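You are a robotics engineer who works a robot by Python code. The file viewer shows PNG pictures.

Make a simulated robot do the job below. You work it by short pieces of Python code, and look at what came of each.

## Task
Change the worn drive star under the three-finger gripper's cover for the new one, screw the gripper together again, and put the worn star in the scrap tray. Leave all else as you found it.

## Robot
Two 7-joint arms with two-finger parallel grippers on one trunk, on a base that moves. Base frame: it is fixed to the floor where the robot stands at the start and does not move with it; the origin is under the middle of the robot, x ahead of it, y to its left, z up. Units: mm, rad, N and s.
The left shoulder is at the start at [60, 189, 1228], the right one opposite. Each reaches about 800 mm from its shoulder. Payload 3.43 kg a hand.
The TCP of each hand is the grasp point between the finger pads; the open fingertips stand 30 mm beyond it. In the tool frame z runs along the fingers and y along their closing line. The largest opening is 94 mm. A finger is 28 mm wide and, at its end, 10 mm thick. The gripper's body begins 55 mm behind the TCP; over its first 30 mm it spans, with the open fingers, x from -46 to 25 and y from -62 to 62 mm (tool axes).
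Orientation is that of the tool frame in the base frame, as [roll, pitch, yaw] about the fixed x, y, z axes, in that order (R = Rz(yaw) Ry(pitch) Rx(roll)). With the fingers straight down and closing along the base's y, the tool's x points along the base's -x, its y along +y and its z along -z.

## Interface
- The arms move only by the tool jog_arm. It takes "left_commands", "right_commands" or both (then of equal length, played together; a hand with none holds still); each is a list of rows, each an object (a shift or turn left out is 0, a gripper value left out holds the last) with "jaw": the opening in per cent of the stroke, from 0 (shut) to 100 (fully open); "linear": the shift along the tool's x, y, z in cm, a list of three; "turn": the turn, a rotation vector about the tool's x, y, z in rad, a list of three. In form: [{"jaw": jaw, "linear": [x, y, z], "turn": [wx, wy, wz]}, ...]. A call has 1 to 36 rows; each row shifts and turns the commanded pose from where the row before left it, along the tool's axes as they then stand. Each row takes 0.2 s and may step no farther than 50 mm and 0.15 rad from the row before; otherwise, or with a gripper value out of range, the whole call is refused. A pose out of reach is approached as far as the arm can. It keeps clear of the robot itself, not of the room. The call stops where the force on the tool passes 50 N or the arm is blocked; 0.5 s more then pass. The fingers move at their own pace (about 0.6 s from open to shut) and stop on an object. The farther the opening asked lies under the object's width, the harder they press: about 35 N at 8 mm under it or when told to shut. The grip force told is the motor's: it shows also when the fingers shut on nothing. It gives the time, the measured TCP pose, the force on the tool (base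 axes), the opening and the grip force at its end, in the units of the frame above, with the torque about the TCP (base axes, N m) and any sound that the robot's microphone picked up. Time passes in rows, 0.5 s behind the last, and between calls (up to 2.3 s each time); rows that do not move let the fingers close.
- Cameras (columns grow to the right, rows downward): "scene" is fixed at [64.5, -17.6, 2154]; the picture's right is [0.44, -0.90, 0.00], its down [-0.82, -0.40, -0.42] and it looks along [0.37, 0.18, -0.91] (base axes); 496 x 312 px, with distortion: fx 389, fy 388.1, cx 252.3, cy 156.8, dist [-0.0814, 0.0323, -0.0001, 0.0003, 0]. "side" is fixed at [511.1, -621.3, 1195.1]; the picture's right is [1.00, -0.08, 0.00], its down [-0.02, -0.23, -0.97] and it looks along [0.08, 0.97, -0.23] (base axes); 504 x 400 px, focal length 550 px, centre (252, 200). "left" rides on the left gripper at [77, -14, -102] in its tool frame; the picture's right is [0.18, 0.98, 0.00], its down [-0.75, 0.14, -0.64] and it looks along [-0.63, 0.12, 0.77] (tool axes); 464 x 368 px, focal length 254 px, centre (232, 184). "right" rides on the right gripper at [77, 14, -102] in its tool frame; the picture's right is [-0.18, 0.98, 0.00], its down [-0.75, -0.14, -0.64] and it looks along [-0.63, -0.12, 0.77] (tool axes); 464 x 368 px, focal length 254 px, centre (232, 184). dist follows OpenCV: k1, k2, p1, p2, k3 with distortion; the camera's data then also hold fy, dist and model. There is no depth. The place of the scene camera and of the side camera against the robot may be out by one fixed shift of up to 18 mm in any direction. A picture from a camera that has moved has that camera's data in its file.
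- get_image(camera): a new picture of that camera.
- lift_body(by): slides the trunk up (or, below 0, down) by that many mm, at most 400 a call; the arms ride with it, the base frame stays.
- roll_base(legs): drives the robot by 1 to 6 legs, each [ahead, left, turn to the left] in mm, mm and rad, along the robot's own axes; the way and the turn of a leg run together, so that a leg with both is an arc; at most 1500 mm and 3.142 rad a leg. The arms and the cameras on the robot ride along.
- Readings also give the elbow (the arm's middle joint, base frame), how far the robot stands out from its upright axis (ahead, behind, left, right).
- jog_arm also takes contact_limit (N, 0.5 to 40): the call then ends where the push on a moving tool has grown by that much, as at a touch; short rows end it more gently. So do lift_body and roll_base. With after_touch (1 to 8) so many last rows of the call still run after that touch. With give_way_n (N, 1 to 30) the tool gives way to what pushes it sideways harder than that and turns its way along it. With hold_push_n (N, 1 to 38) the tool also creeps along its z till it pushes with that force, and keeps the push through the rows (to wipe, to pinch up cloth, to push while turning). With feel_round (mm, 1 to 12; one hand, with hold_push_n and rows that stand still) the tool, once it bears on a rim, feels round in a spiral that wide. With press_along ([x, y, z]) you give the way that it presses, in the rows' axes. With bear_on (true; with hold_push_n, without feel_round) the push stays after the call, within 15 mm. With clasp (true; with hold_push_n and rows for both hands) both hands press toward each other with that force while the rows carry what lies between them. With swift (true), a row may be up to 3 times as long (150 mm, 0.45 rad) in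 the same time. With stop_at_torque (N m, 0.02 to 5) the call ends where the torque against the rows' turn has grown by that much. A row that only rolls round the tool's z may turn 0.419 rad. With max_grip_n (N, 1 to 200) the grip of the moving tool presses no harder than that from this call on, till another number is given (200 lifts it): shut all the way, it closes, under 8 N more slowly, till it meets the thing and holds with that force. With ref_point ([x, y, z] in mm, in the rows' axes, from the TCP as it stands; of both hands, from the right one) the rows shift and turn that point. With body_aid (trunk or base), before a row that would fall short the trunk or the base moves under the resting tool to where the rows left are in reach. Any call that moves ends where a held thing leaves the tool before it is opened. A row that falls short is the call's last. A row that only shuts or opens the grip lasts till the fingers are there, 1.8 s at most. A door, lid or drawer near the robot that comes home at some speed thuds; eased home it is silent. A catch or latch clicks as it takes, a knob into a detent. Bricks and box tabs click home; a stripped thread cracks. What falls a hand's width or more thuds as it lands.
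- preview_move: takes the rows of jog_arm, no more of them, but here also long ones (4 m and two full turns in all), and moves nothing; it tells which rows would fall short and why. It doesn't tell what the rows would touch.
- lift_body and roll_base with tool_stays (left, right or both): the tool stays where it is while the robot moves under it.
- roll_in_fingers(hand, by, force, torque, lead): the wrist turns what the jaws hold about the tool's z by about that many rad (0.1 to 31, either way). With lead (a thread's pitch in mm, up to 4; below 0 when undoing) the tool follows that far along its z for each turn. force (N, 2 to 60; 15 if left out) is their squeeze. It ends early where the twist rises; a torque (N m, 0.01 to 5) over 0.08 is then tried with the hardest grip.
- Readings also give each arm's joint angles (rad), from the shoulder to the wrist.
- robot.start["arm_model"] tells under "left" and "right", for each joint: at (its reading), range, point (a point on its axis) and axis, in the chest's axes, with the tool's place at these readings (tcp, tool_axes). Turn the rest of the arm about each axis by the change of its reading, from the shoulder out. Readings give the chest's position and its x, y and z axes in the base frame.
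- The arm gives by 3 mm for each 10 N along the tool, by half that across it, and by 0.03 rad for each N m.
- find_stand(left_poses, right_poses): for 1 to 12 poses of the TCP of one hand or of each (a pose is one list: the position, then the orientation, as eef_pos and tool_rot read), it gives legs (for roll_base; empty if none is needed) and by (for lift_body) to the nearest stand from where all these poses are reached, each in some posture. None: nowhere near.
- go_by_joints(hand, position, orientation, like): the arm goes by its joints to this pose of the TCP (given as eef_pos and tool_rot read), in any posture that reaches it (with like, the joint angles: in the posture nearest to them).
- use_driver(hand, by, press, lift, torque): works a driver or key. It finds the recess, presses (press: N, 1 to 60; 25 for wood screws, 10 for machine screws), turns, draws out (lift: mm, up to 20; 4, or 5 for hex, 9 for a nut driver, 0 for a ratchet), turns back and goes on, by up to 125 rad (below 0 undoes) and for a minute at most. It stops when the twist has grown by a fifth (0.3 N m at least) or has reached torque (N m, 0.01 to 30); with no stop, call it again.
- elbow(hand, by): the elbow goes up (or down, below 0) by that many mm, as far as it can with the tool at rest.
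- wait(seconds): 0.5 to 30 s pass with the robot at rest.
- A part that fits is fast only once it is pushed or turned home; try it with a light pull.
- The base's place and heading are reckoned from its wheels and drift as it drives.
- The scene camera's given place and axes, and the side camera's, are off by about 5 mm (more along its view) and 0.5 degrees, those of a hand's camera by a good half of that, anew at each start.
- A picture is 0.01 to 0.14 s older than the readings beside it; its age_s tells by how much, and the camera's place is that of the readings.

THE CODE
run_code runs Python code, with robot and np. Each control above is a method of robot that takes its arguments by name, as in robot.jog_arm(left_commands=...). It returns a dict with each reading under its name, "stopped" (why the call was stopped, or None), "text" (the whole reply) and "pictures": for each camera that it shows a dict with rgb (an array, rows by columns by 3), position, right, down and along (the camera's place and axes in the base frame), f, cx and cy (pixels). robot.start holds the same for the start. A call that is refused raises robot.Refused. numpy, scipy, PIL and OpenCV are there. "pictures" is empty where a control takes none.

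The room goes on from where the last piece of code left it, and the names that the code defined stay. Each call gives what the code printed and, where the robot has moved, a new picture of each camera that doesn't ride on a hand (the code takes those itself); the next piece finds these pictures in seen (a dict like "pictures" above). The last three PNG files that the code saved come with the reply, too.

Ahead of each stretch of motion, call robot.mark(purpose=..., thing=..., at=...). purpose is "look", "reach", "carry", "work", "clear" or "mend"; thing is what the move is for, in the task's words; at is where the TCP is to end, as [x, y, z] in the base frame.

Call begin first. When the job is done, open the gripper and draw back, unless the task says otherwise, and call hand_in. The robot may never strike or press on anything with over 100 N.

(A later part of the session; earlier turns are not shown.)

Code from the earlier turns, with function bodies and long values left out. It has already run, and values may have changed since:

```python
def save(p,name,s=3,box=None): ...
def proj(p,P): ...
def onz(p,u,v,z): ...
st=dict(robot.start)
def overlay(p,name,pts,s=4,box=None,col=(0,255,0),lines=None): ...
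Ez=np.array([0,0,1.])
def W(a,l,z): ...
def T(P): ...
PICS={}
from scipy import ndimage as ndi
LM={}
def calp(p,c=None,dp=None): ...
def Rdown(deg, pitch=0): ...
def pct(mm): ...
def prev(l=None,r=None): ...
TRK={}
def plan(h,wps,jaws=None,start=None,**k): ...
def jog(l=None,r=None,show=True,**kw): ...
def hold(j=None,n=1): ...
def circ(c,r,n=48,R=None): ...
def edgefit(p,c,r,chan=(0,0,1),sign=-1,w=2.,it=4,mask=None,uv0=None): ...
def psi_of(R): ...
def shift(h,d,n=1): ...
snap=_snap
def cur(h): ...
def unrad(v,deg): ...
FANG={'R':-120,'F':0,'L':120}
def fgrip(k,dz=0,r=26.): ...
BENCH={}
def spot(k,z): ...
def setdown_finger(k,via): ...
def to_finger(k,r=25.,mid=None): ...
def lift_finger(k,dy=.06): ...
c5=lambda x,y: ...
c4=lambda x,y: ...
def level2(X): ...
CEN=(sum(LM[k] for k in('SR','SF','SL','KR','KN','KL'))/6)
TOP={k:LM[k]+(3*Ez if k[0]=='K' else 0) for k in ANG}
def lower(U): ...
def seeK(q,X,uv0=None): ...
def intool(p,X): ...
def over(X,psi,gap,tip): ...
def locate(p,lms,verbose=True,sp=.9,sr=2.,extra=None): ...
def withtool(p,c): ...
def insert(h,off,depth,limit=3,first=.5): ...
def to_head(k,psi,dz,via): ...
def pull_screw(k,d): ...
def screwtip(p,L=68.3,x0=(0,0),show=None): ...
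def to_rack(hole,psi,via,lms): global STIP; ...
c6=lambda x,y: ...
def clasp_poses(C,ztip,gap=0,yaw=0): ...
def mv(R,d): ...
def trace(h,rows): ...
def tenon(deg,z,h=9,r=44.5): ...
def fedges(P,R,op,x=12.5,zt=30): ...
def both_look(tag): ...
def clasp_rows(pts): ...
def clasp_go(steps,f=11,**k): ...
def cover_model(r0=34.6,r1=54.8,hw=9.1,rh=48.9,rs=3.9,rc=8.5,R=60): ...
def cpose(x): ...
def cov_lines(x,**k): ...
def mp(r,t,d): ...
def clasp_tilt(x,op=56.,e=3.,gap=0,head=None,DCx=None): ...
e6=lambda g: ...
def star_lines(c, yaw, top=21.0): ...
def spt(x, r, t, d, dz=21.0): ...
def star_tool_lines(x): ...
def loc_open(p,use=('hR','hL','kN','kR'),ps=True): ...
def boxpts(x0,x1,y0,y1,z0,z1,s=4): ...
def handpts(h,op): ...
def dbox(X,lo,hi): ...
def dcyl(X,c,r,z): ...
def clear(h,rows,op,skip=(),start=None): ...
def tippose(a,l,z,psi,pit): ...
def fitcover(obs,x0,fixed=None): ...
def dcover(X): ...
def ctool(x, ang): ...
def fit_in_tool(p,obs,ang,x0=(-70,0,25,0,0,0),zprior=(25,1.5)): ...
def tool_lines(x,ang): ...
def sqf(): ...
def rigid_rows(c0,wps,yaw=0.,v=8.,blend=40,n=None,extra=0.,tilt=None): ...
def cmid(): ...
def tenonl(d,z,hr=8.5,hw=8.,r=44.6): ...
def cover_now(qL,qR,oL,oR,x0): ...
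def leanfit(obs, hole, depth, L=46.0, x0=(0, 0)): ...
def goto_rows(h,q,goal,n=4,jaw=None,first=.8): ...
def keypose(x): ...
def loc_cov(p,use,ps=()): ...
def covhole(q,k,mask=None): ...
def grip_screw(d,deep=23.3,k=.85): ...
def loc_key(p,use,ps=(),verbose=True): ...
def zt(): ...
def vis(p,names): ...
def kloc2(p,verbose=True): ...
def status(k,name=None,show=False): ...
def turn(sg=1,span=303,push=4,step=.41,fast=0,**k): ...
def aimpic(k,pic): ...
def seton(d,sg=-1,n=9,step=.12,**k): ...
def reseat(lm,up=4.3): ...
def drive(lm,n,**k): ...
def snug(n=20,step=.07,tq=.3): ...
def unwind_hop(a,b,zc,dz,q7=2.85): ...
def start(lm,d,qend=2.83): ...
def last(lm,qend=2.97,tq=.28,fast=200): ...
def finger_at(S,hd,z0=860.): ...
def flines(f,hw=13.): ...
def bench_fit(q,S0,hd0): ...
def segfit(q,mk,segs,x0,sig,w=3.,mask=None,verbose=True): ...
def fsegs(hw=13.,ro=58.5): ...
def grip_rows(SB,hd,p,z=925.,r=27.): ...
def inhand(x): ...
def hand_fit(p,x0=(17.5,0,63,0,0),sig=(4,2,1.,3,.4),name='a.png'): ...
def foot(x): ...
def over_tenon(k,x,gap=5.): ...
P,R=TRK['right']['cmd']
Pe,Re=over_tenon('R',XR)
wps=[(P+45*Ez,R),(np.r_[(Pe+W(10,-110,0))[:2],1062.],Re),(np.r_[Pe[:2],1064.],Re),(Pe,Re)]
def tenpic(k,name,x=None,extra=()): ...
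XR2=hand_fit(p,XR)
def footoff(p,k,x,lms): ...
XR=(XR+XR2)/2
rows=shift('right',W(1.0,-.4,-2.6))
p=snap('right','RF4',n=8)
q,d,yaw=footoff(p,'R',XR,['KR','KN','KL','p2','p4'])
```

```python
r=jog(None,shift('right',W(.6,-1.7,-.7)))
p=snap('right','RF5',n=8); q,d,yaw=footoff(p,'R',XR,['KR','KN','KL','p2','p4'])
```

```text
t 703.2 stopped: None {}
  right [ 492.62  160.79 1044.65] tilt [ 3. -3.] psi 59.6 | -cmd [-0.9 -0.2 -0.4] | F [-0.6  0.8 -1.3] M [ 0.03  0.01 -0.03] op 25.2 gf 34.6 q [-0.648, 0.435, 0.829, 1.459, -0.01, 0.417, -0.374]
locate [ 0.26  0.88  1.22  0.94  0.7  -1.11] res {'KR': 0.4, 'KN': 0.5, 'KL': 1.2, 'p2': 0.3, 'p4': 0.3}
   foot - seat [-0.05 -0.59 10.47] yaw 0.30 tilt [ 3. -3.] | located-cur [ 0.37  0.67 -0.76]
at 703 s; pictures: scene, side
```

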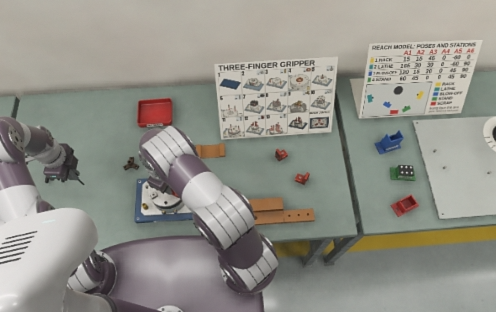

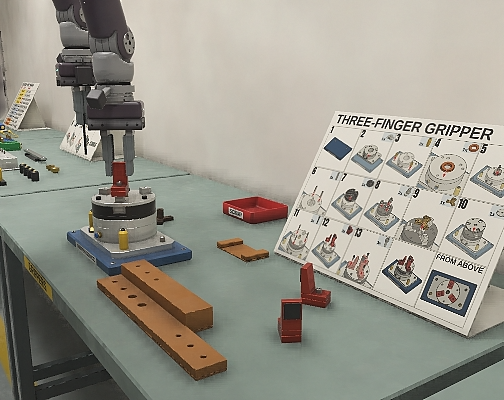

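```python
q,d,yaw=footoff(PICS['RF5'],'R',XR,['KR','KN','p2','p4'])
r=jog(None,shift('right',W(-.5*d[0],-.5*d[1],-2.5))+shift('right',W(0,0,-10.5),4),contact_limit=4)
p=snap('right','RF6',n=8); x=hand_fit(p,XR); q,d,yaw=footoff(p,'R',x,['KR','KN','p2','p4'])
s=snap('side','SF6'); save(s,'b.png',8,(80,130,170,230))
```

```text
locate [ 0.28  1.06  0.9   1.25  0.77 -1.14] res {'KR': 0.6, 'KN': 0.3, 'p2': 0.2, 'p4': 0.1}
   foot - seat [-0.07 -0.59 10.85] yaw 0.29 tilt [ 3. -3.] | located-cur [ 0.34  0.66 -0.37]
t 704.3 stopped: stopped in row 3 (right hand): the force on the tool changed by as much as was asked; the commanded pose now lies on the row's line, as far along as the tool got {'stopped in row 3 (right hand)': "the force on the tool changed by as much as was asked; the commanded pose now lies on the row's line, as far along as the tool got"}
  right [ 493.77  162.5  1042.79] tilt [ 4. -3.] psi 59.6 | -cmd [0. 0. 0.] | F [-0.2  0.5 -0.9] M [-0.02 -0.01 -0.01] op 25.2 gf 35.0 q [-0.649, 0.443, 0.829, 1.452, -0.012, 0.415, -0.372]
   edges (px outward): {0: 0.45, 1: -0.31, 2: -0.31, 3: -0.04, 4: 0.81, 5: 0.19, 6: 0.03}
   foot centre in tool [17.6  -0.18 62.55 -0.43  0.09] screw head - hole [-0.22  0.08  0.  ]
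locate [-0.61  0.32 -0.09 -0.82  0.53 -0.53] res {'KR': 0.2, 'KN': 0.3, 'p2': 0.1, 'p4': 0.2}
   foot - seat [0.71 0.24 9.18] yaw 0.04 tilt [ 2. -4.] | located-cur [-0.13 -0.23 -0.1 ]
at 704 s; pictures: scene, side, a.png, b.png
```

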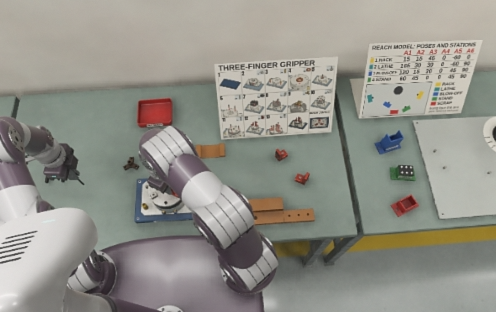

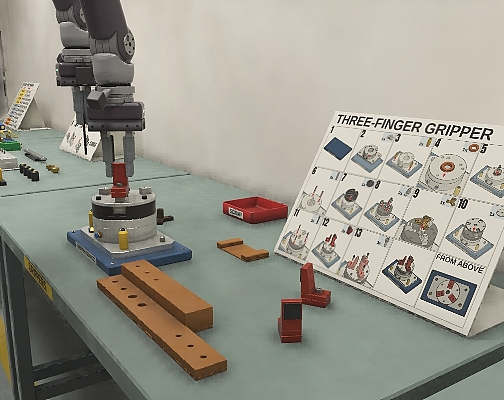

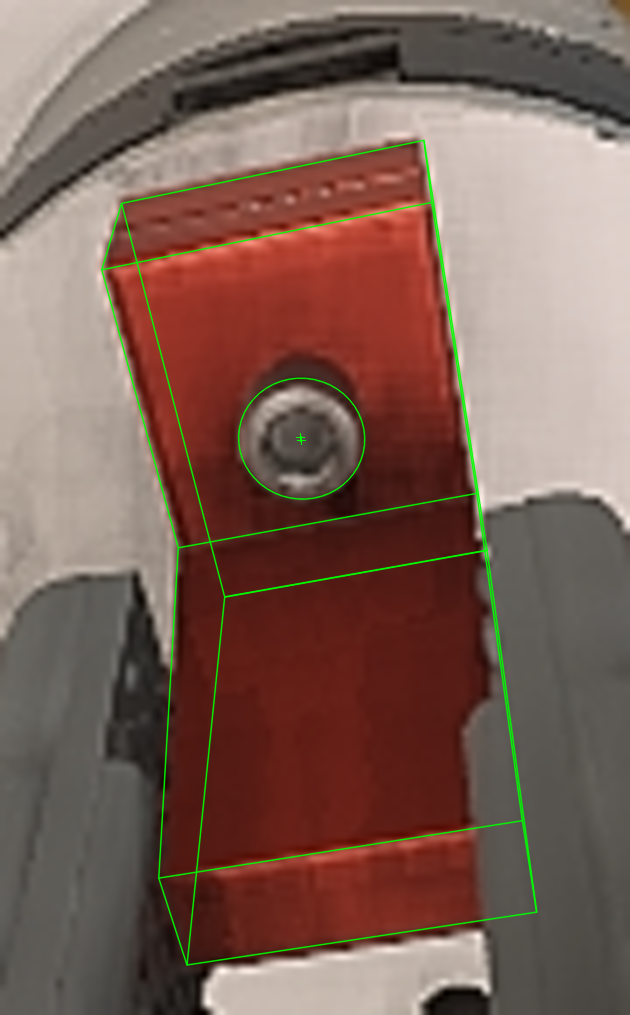

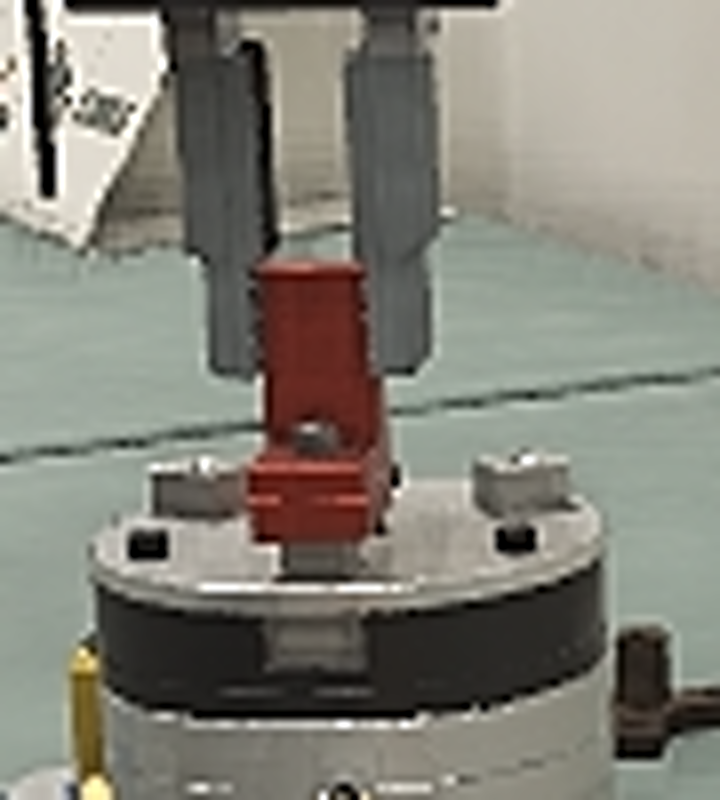

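```python
jog(None,shift('right',W(-.7,-.3,.2)))
r=jog(None,hold(None,3),hold_push_n=7,feel_round=2.5)
p=snap('right','RF7',n=8); x=hand_fit(p,XR); q,d,yaw=footoff(p,'R',x,['KR','KN','p2','p4'])
s=snap('side','SF7'); save(s,'b.png',8,(80,130,170,230))
```

```text
t 704.6 stopped: None {}
  right [ 493.89  161.58 1043.12] tilt [ 4. -1.] psi 59.6 | -cmd [ 0.4 -0.3  0.1] | F [-1.   0.2 -0.1] M [ 0.04 -0.    0.  ] op 25.2 gf 35.0 q [-0.648, 0.442, 0.829, 1.454, -0.009, 0.414, -0.377]
t 720.9 stopped: stopped in row 3 (right hand): it sank and bears again, or is held from two sides; the commanded pose is now the measured one {'left_mean force': [0.04, 0.03, -0.24], 'right_mean force': [0.06, 0.81, 5.39], 'the right tool went since the first touch': [0.6, 0.8, -0.1], 'stopped in row 3 (right hand)': 'it sank and bears again, or is held from two sides; the commanded pose is now the measured one'}
  right [ 494.65  161.74 1034.03] tilt [-16.  -7.] psi 61.3 | -cmd [0. 0. 0.] | F [-1.5  3.4  0.2] M [ 0.2   0.09 -0.13] op 25.2 gf 35.0 q [-0.642, 0.485, 0.813, 1.436, 0.01, 0.422, -0.428]
   edges (px outward): {0: 0.43, 1: -0.29, 2: -0.28, 3: -0.05, 4: 0.55, 5: -0.01, 6: -0.04}
   foot centre in tool [17.94  0.04 62.24 -0.39  0.37] screw head - hole [-1.05 -0.3   0.  ]
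locate [-0.35  0.25  1.18 -0.79 -0.59  0.56] res {'KR': 0.1, 'KN': 0.1, 'p2': 0.1, 'p4': 0.2}
   foot - seat [ 0.19 -0.93  1.09] yaw 1.76 tilt [-17.  -8.] | located-cur [-0.45  0.08  0.02]
at 721 s; pictures: scene, side, a.png, b.png
```

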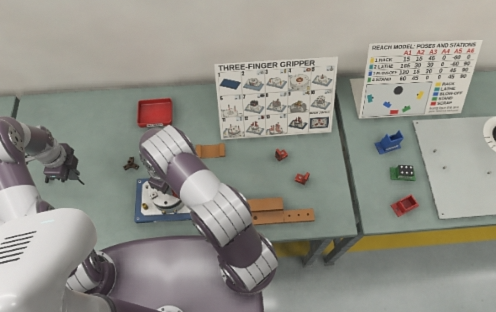

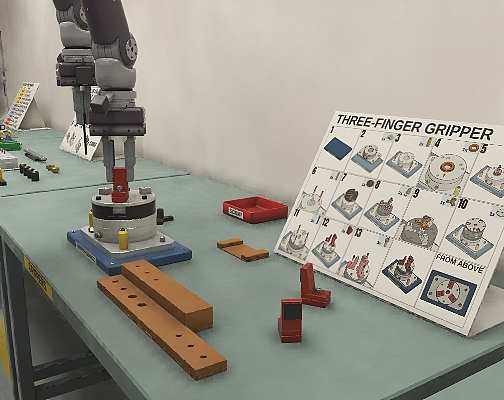

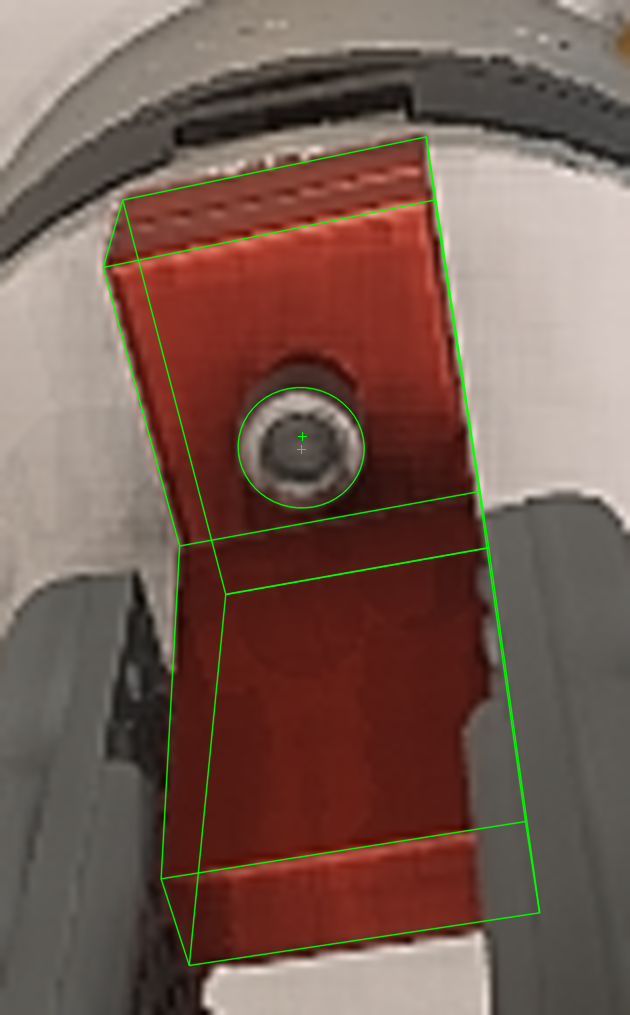

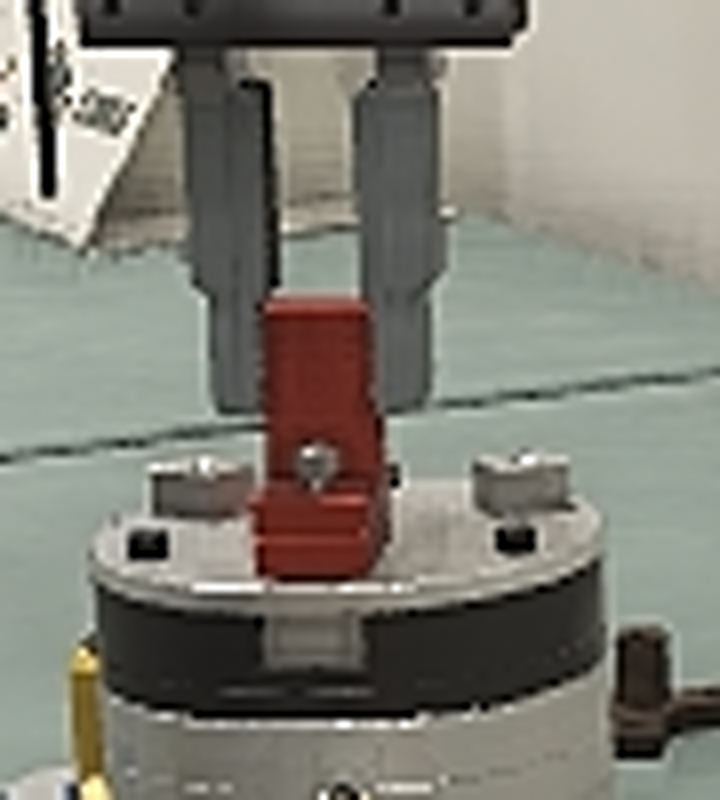

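```python
P,R=TRK['right']['cmd']; Pb=BENCH['F'][0].copy(); Pb[2]=962; Rb=Rdown(120)
Pb=Pb+W(np.cos(np.radians(300)),np.sin(np.radians(300)),0)*4
wps=[(P+46*Ez,Rdown(60)),(W(545,40,1075),Rdown(82)),(Pb+28*Ez,Rb),(Pb,Rb)]
rows=hold(pct(41),2)+plan('right',wps,blend=20,v=40,w=.14); print(trace('right',rows).round(0)); prev(None,rows)
robot.mark(purpose='reach',thing='second red finger on the bench',at=(Pb-37*Ez).tolist())
r=jog(None,rows)
p=snap('right','RF8',n=8); q=calp(p)
def bench_finger(p,hd0,guess):
    q=calp(p); g=ndi.gaussian_filter(np.minimum(q['rgb'][...,1],q['rgb'][...,2]).astype(float)-0*q['rgb'][...,0],2.5)
    red=ndi.binary_fill_holes(ndi.binary_closing(q['rgb'][...,0]-q['rgb'][...,1]>22,iterations=2)); inner=ndi.binary_erosion(red,iterations=5)
    u,v=proj(q,guess)[0].astype(int); sub=(g*inner)[v-14:v+15,u-14:u+15]; j,i=np.unravel_index(sub.argmax(),sub.shape)
    uv,dr=edgefit(q,onz(q,u-14+i+.5,v-14+j+.5,884.5),4.7,(0,.3,1),-1,w=3.5); S=onz(q,*uv,884.5)
    x=segfit(q,lambda x:finger_at(S+W(x[0],x[1],0),hd0+x[2],862+x[3]),fsegs(),np.zeros(4),[5,5,10,.3],w=4.)
    SB=S+W(x[0],x[1],0); print('   body',T(SB),'heading %.1f'%(hd0+x[2]),'dz %.1f'%x[3],'screw-body',T(S-SB))
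    u,v=proj(q,SB)[0].astype(int)
    overlay(q,'a.png',[S,SB],7,(max(0,u-55),max(0,v-50),u+55,v+85),lines=flines(finger_at(SB,hd0+x[2],862+x[3]))+[circ(S,5)])
    return SB,hd0+x[2]
SB,hd=bench_finger(p,300,np.r_[(BENCH['F'][0]+22*W(np.cos(np.radians(300)),np.sin(np.radians(300)),0))[:2],884.5])
```

```text
[[ 495.  162. 1034.]
 [ 495.  162. 1034.]
 [ 495.  162. 1051.]
 [ 499.  151. 1078.]
 [ 513.  117. 1078.]
 [ 528.   82. 1077.]
 [ 542.   47. 1075.]
 [ 556.   13. 1065.]
 [ 569.  -21. 1054.]
 [ 583.  -54. 1042.]
 [ 596.  -88. 1030.]
 [ 609. -121. 1019.]
 [ 623. -155. 1007.]
 [ 636. -188.  995.]
 [ 642. -203.  975.]
 [ 642. -203.  962.]]
0 16 every row is in reach
t 725.8 stopped: None {}
  right [ 642.07 -203.94  963.48] tilt [ 6. -2.] psi 120.0 | -cmd [ 0.1 -0.5  0.7] | F [ 0.4  0.6 -0.4] M [-0.03  0.01  0.  ] op 41.0 gf 0.1 q [0.312, 0.967, 0.602, 1.016, 0.0, 0.55, -2.398]
   edges (px outward): {0: 0.67, 1: -0.23, 2: 0.03, 3: -0.0, 4: -0.25, 5: -0.18, 6: -0.08, 7: -0.69, 8: -0.11}
   body [ 651.61 -220.22  884.5 ] heading 300.3 dz 0.3 screw-body [0.24 1.07 0.  ]
at 726 s; pictures: scene, side, a.png
```

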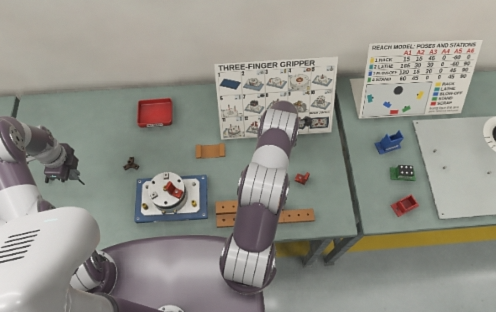

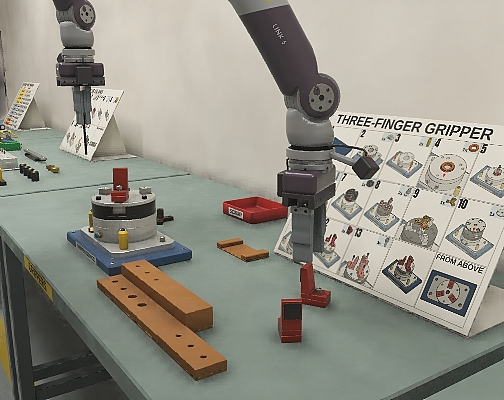

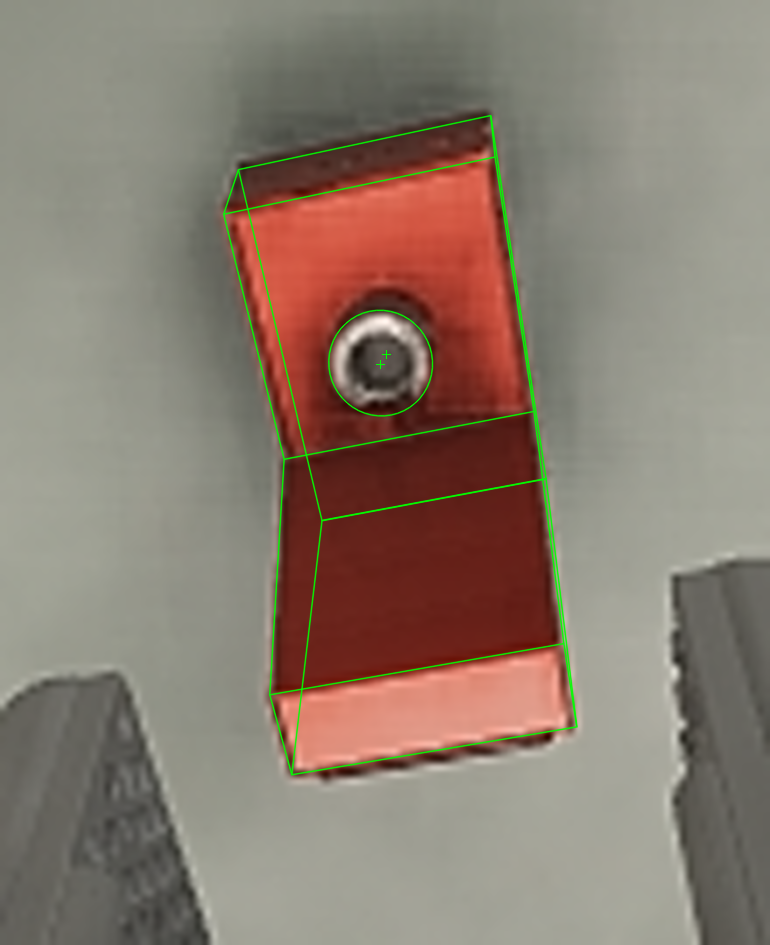

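```python
rr,G=grip_rows(SB,hd,PICS['RF8']); jog(None,rr[:-1])
assert 24<st['right_opening']<27
p=snap('right','RF9',n=8); XF=hand_fit(p,XR,name='c.png')
P,R=TRK['right']['cmd']; Pe,Re=over_tenon('F',XF,gap=3.5); Re=Rdown(179.9)
wps=[(P+45*Ez,R),(np.r_[(Pe+W(42,-100,0))[:2],1062.],Rdown(170)),(np.r_[(Pe+W(8,-10,0))[:2],1064.],Re),(np.r_[Pe[:2],1057.],Re),(Pe,Re)]
rows=plan('right',wps,blend=20,v=38,w=.14); print(trace('right',rows).round(0)); prev(None,rows)
robot.mark(purpose='carry',thing='second red finger onto its tenon',at=(Pe-14*Ez).tolist())
r=jog(None,rows)
p=tenpic('F','RF10'); XF=(XF+hand_fit(p,XF))/2
```

```text
t 728.1 stopped: None {'left_mean force': [-0.11, 0.27, -0.4], 'right_mean force': [0.37, 0.21, 0.06]}
  right [ 643.96 -203.26  926.61] tilt [ 0. -0.] psi 120.6 | -cmd [0.7 0.1 1.5] | F [0.1 0.5 0.2] M [-0.01  0.03 -0.03] op 25.0 gf 35.2 q [0.311, 1.1, 0.572, 0.927, 0.0, 0.541, -2.403]
   edges (px outward): {0: 0.12, 1: -0.62, 2: -0.65, 3: 0.26, 4: 0.52, 5: -0.61, 6: -0.54}
   foot centre in tool [18.56  0.31 63.94  0.2   0.35] screw head - hole [-0.7   0.28 -0.  ]
[[ 643. -203.  942.]
 [ 641. -194.  971.]
 [ 633. -160.  984.]
 [ 625. -125.  995.]
 [ 616.  -90. 1006.]
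 [ 608.  -55. 1017.]
 [ 599.  -19. 1029.]
 [ 591.   16. 1040.]
 [ 583.   51. 1051.]
 [ 574.   86. 1061.]
 [ 561.  121. 1063.]
 [ 547.  157. 1064.]
 [ 536.  181. 1060.]
 [ 532.  185. 1049.]]
0 14 every row is in reach
t 731.9 stopped: None {}
  right [ 531.25  187.29 1047.46] tilt [ 1. -3.] psi -179.9 | -cmd [-0.9  1.5 -1. ] | F [-0.5  0.6 -0.3] M [ 0.01  0.   -0.01] op 25.0 gf 35.4 q [-0.641, 0.593, 0.682, 1.337, -0.007, 0.529, -2.485]
   edges (px outward): {0: 0.06, 1: -0.35, 2: -0.34, 3: 0.22, 4: -0.14, 5: -0.55, 6: -0.04}
   foot centre in tool [18.47  0.29 63.89 -0.41  2.52] screw head - hole [1.13 0.28 0.  ]
at 732 s; pictures: scene, side, c.png, b.png, a.png
```

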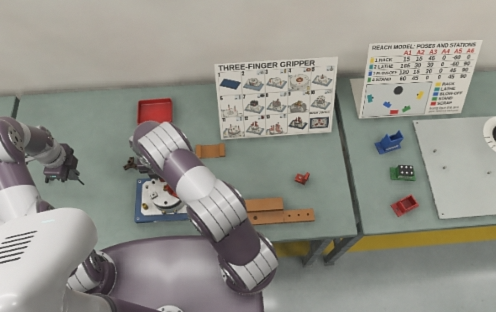

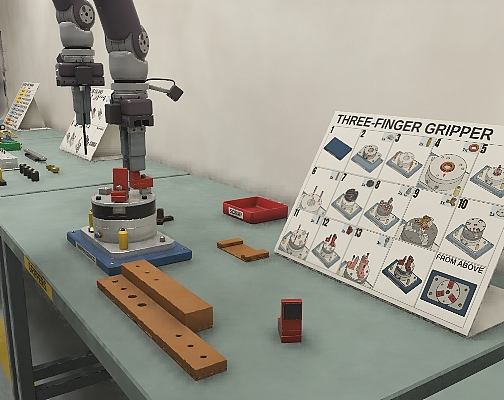

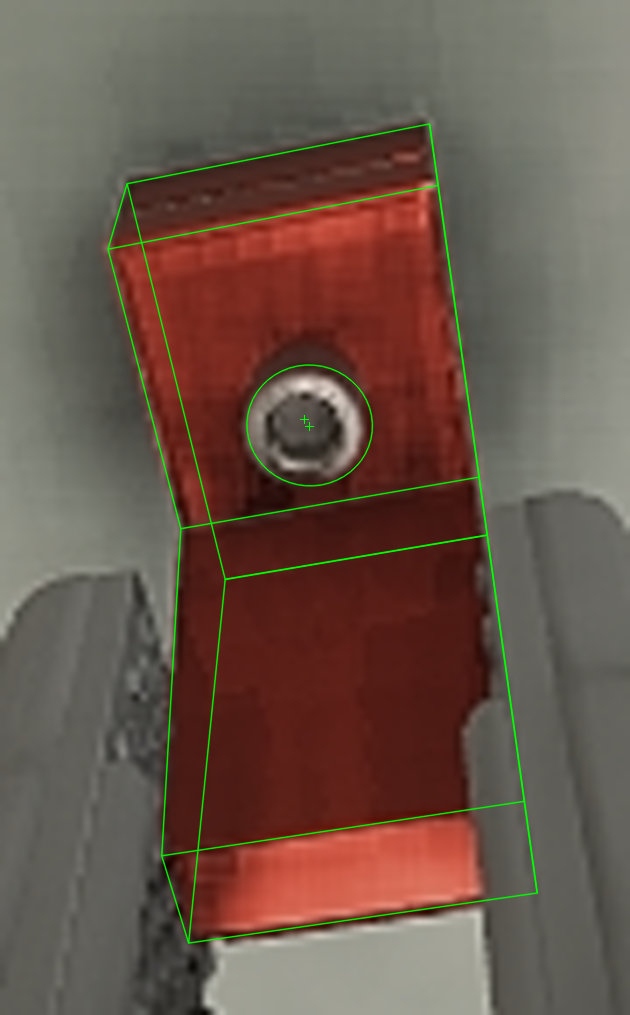

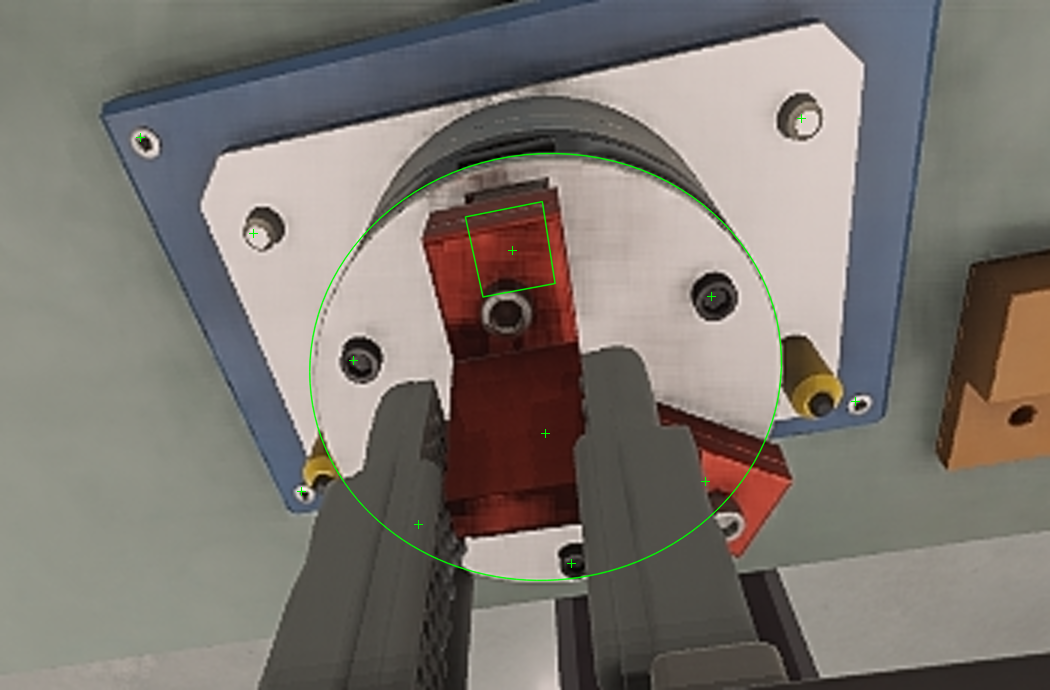

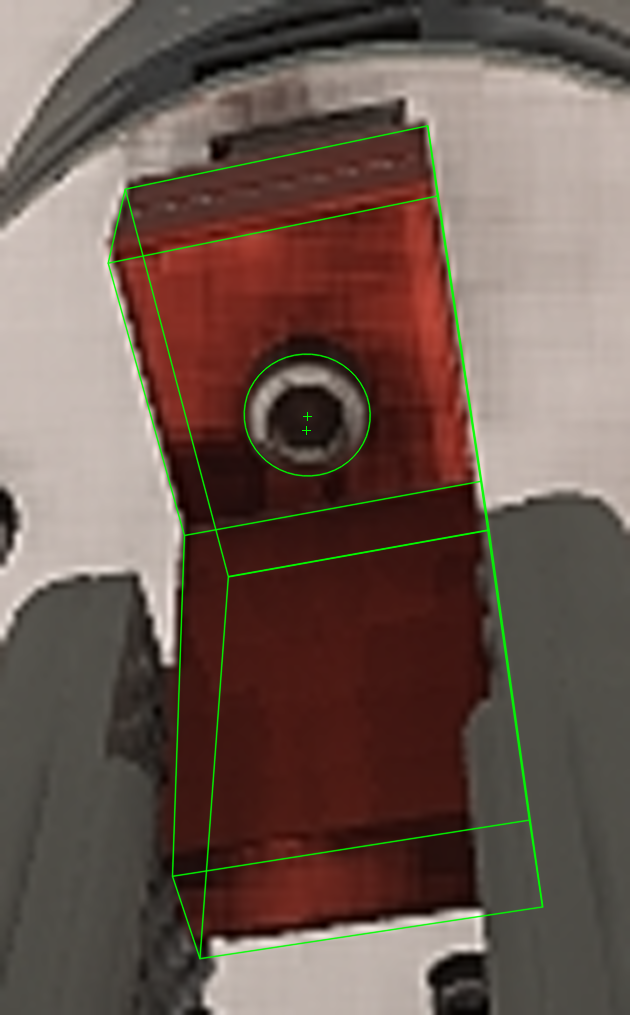

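```python
XF=np.array([18.5,.2,63.95,0,0.])
q,d,yaw=footoff(PICS['RF10'],'F',XF,['KR','KL','p1','p3'])
overlay(q,'a.png',[LM[s] for s in('KL','KN','KR','p1','p3')],5,(150,30,330,200),lines=[circ(TOP[s]-dz*Ez,5) for s in('KL','KN','KR') for dz in(0,6)]+[circ(np.r_[CEN[:2],967.8],60,120),tenonl(0,979.4),tenonl(0,967.8)])
print(T(cur('right')[0]-TRK['right']['cmd'][0]),T(q['tool'][0]-TRK['right']['cmd'][0]))
```

```text
locate [-0.81 -0.96 -0.35 -1.28  2.33 -0.94] res {'KR': 0.1, 'KL': 0.3, 'p1': 0.2, 'p3': 0.2}
   foot - seat [-0.65  2.4  12.89] yaw -0.04 tilt [ 3. -2.] | located-cur [0.44 0.44 0.32]
[-0.92  1.5  -1.03] [-0.49  1.94 -0.71]
at 732 s; pictures: a.png
```

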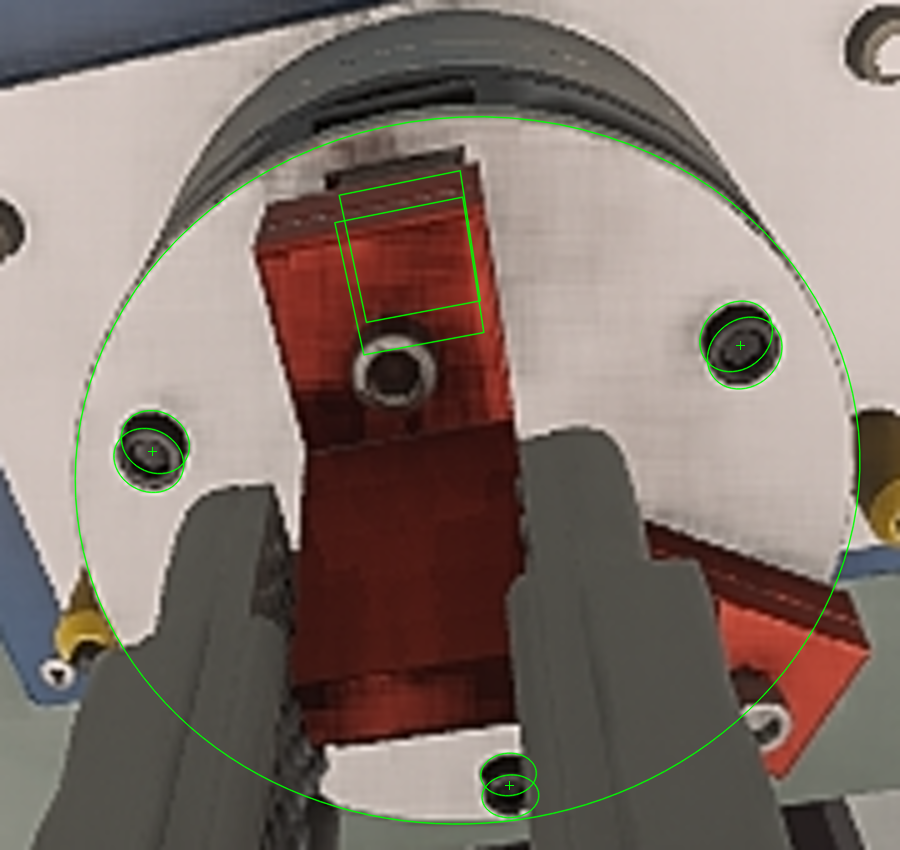

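```python
r=jog(None,shift('right',W(.55,-1.5,-2.2)))
p=snap('right','RF11',n=8); q,d,yaw=footoff(p,'F',XF,['KR','KL','p1','p3'])
```

```text
t 732.5 stopped: None {}
  right [ 533.17  184.99 1045.42] tilt [ 2. -4.] psi -179.9 | -cmd [ 0.4  0.6 -0.7] | F [ 0.6 -0.1 -1.5] M [ 0.02 -0.01  0.03] op 25.0 gf 34.8 q [-0.635, 0.597, 0.686, 1.335, -0.007, 0.522, -2.491]
locate [ 0.44  0.75 -0.23 -0.35  1.61 -0.44] res {'KR': 0.2, 'KL': 0.4, 'p1': 0.2, 'p3': 0.2}
   foot - seat [ 0.08 -0.01 10.91] yaw -0.02 tilt [ 4. -3.] | located-cur [-0.83  0.35  0.35]
at 732 s; pictures: scene, side
```

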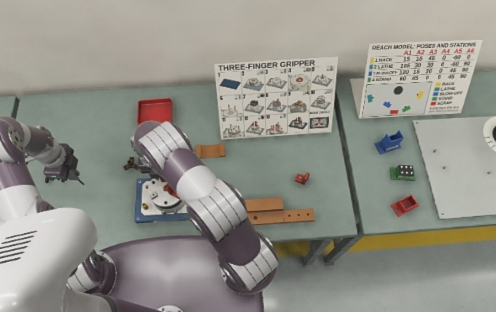

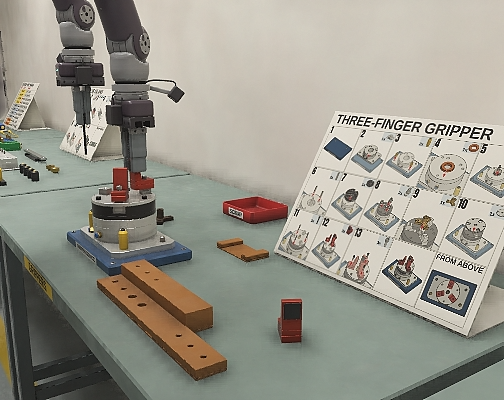

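```python
r=jog(None,shift('right',W(0,0,-12.5),5),contact_limit=5)
p=snap('right','RF12',n=8); q,d,yaw=footoff(p,'F',XF,['KR','KL','p1','p3'])
s=snap('side','SF12'); save(s,'b.png',8,(80,130,170,230))
```

```text
t 734.1 stopped: stopped in row 5 (right hand): the force on the tool changed by as much as was asked; the commanded pose now lies on the row's line, as far along as the tool got {'stopped in row 5 (right hand)': "the force on the tool changed by as much as was asked; the commanded pose now lies on the row's line, as far along as the tool got"}
  right [ 533.25  185.6  1036.41] tilt [ 1. -3.] psi -180.0 | -cmd [0. 0. 0.] | F [ 1.   0.5 -0.2] M [ 0.03  0.01 -0.04] op 25.0 gf 34.5 q [-0.634, 0.621, 0.688, 1.321, -0.007, 0.51, -2.492]
locate [ 0.74 -0.56 -0.36 -1.1   0.81  0.15] res {'KR': 0.1, 'KL': 0.2, 'p1': 0.1, 'p3': 0.1}
   foot - seat [ 0.68 -0.6   1.46] yaw -0.06 tilt [ 3. -3.] | located-cur [-0.23 -0.83 -0.06]
at 734 s; pictures: scene, side, b.png
```

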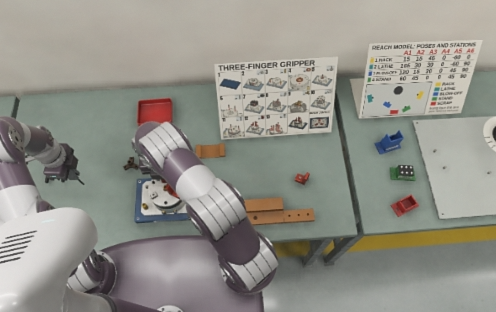

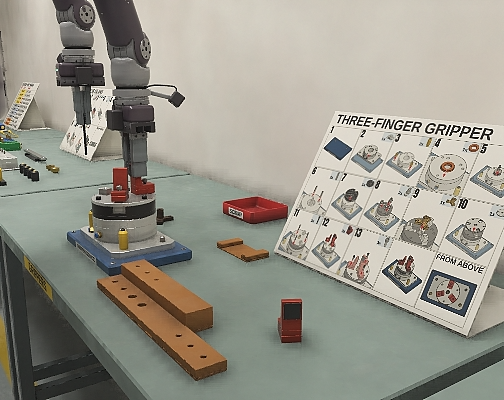

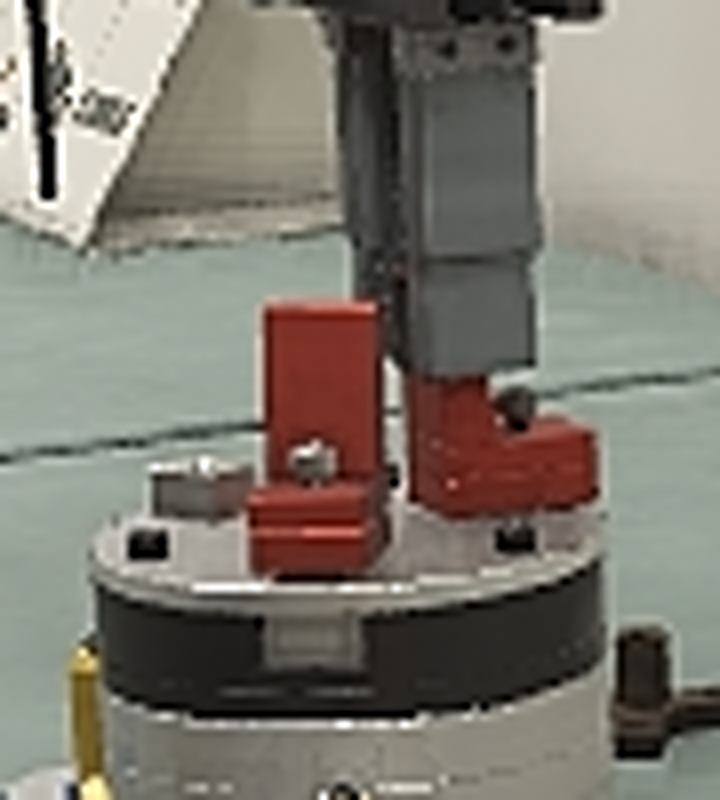

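```python
P,R=TRK['right']['cmd']; Pb=BENCH['L'][0].copy(); Pb[2]=962; Rb=Rdown(-120)
dirL=W(np.cos(np.radians(60)),np.sin(np.radians(60)),0); Pb=Pb+dirL*4
wps=[(P+30*Ez,R),(P+52*Ez+W(8,-12,0),Rdown(170)),(W(560,40,1085),Rdown(80)),(W(555,-130,1040),Rdown(-20)),(Pb+34*Ez,Rdown(-116)),(Pb,Rb)]
rows=hold(pct(41),2)+plan('right',wps,blend=14,v=36,w=.36); print(trace('right',rows).round(0)); print([round(r.get('turn',[0,0,0])[2],2) for r in rows]); prev(None,rows)
```

```text
[[ 533.  186. 1036.]
 [ 533.  186. 1036.]
 [ 533.  186. 1052.]
 [ 538.  178. 1081.]
 [ 545.  149. 1088.]
 [ 549.  119. 1087.]
 [ 553.   89. 1086.]
 [ 557.   58. 1085.]
 [ 560.   27. 1081.]
 [ 559.   -8. 1072.]
 [ 558.  -42. 1063.]
 [ 557.  -77. 1054.]
 [ 556. -111. 1045.]
 [ 554. -145. 1036.]
 [ 552. -178. 1026.]
 [ 550. -211. 1017.]
 [ 548. -244. 1008.]
 [ 546. -277.  998.]
 [ 546. -285.  974.]
 [ 546. -285.  962.]]
[0, 0, -0.0, 0.11, 0.35, 0.36, 0.36, 0.36, 0.36, 0.35, 0.35, 0.35, 0.35, 0.36, 0.36, 0.36, 0.36, 0.36, 0.14, 0.03]
0 20 every row is in reach
at 734 s; pictures: scene, side
```

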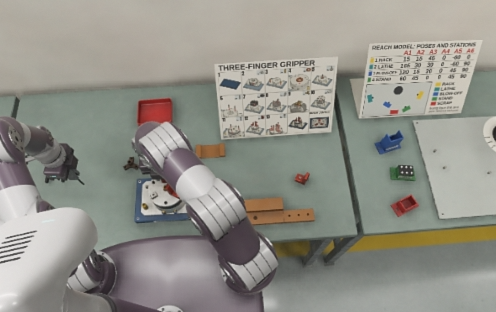

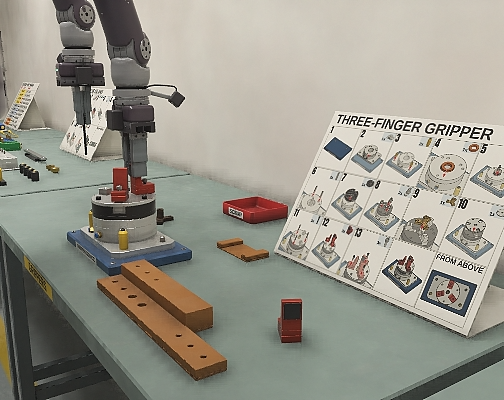

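```python
robot.mark(purpose='reach',thing='third red finger on the bench',at=(Pb-37*Ez).tolist())
r=jog(None,rows,swift=True)
p=snap('right','RF13',n=8); save(p,'b.png',2)
SB,hd=bench_finger(p,60,np.r_[(BENCH['L'][0]+22*dirL)[:2],884.5])
```

```text
t 738.9 stopped: None {}
  right [ 544.3  -288.02  965.07] tilt [-4.  1.] psi -120.1 | -cmd [-0.6 -1.3  1.5] | F [0.9 0.8 0.4] M [ 0.01 -0.    0.01] op 41.2 gf 0.0 q [0.581, 0.813, 0.705, 1.232, -0.003, 0.393, 1.527]
   edges (px outward): {0: 0.51, 1: -0.29, 2: -0.29, 3: -0.2, 4: -0.19, 5: 0.06, 6: 0.08, 7: -0.47, 8: -0.02}
   body [ 553.42 -272.41  884.5 ] heading 61.3 dz 0.2 screw-body [-0.31  1.12  0.  ]
at 739 s; pictures: scene, side, b.png, a.png
```

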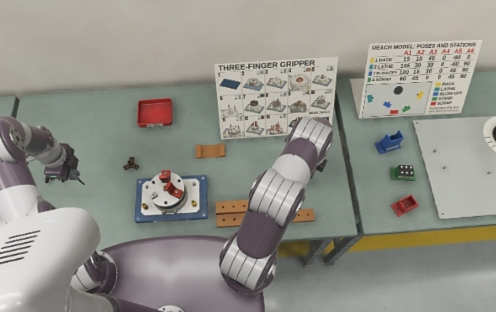

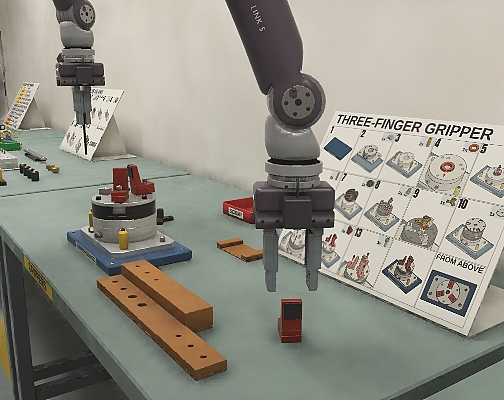

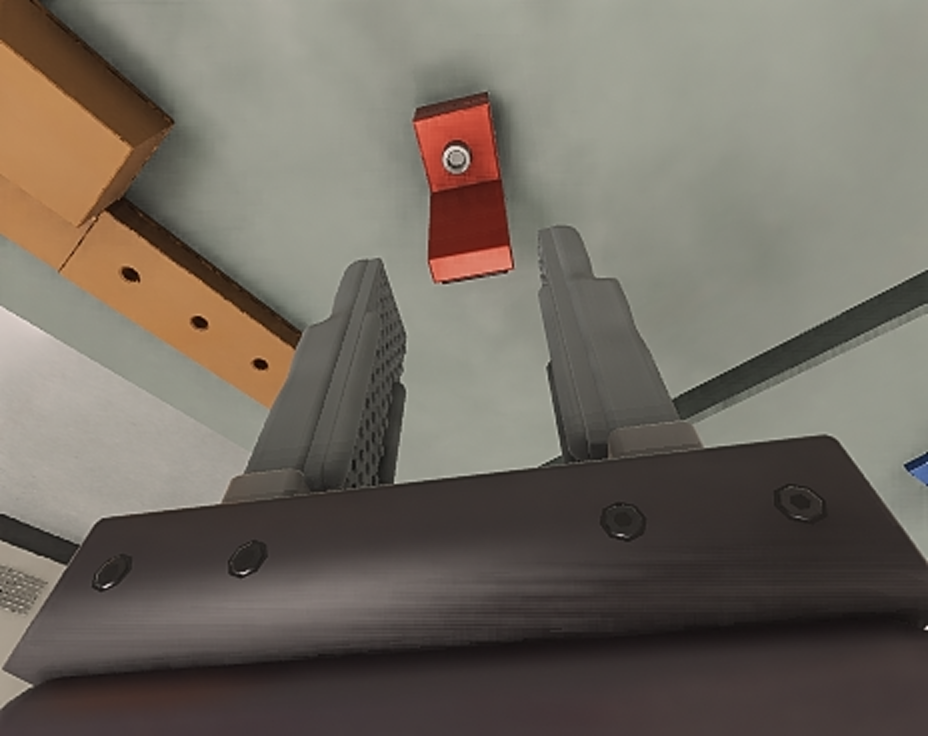

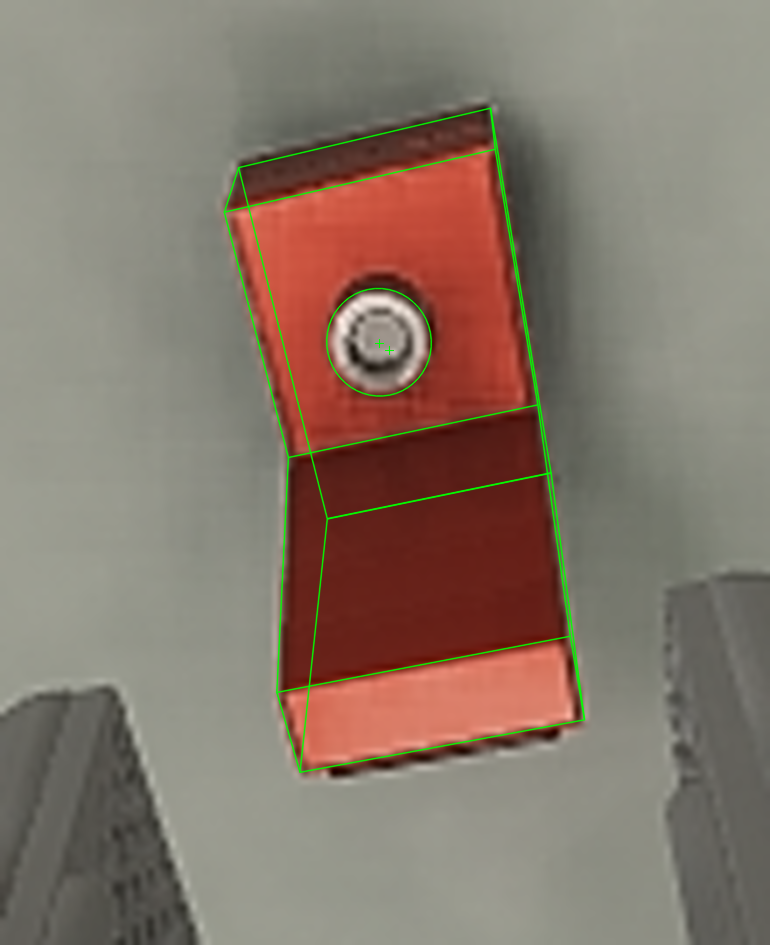

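```python
rr,G=grip_rows(SB,hd,PICS['RF13']); jog(None,rr[:-1])
assert 24<st['right_opening']<27
p=snap('right','RF14',n=8); XL=hand_fit(p,XR,name='c.png'); XL[4]=0
P,R=TRK['right']['cmd']; Pe,Re=over_tenon('L',XL,gap=3.)
Pe=Pe+W(.5,-.7,0)
wps=[(P+45*Ez,R),(np.r_[(Pe+W(14,-130,0))[:2],1108.],Rdown(-68)),(np.r_[Pe[:2],1112.],Re),(Pe,Re)]
rows=plan('right',wps,blend=16,v=40,w=.14); print(trace('right',rows).round(0)); res=prev(None,rows)
assert 'every row' in res['text']
robot.mark(purpose='carry',thing='third red finger onto its tenon',at=(Pe-14*Ez).tolist())
r=jog(None,rows)
p=tenpic('L','RF15'); hand_fit(p,XL)
```

```text
t 742.0 stopped: None {'left_mean force': [-0.02, -0.12, -0.18], 'right_mean force': [-0.08, 0.26, -0.04]}
  right [ 546.81 -287.34  924.06] tilt [3. 1.] psi -118.7 | -cmd [ 0.5 -1.  -0.1] | F [-1.  -0.3 -0.3] M [-0.01 -0.03 -0.01] op 25.2 gf 35.2 q [0.578, 0.946, 0.698, 1.141, 0.01, 0.351, 1.494]
   edges (px outward): {0: 0.19, 1: -0.51, 2: -0.54, 3: 0.14, 4: 0.25, 5: -0.27, 6: -0.15}
   foot centre in tool [16.88 -0.5  62.42 -0.3   0.52] screw head - hole [-0.08  1.29 -0.  ]
[[ 546. -286.  941.]
 [ 545. -278.  971.]
 [ 542. -243.  985.]
 [ 538. -208.  999.]
 [ 534. -173. 1012.]
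 [ 531. -137. 1026.]
 [ 527. -102. 1039.]
 [ 523.  -67. 1053.]
 [ 519.  -32. 1066.]
 [ 516.    4. 1080.]
 [ 512.   39. 1093.]
 [ 508.   75. 1106.]
 [ 504.  112. 1109.]
 [ 500.  150. 1110.]
 [ 496.  188. 1111.]
 [ 494.  208. 1089.]
 [ 494.  208. 1060.]
 [ 494.  208. 1047.]]
0 18 every row is in reach
t 746.7 stopped: None {}
  right [ 491.04  207.58 1045.32] tilt [ 2. -2.] psi -59.8 | -cmd [-2.  -0.7 -1.1] | F [ 0.  -0.4 -0.4] M [ 0.03 -0.01 -0.04] op 25.2 gf 34.2 q [-0.742, 0.56, 0.682, 1.433, -0.009, 0.464, 1.803]
   edges (px outward): {0: 0.18, 1: -0.39, 2: -0.41, 3: 0.26, 4: 0.54, 5: -0.0, 6: 0.03}
   foot centre in tool [16.64 -0.36 62.23 -0.24 -0.1 ] screw head - hole [-0.22  0.32  0.  ]
at 747 s; pictures: scene, side, c.png, b.png, a.png
```

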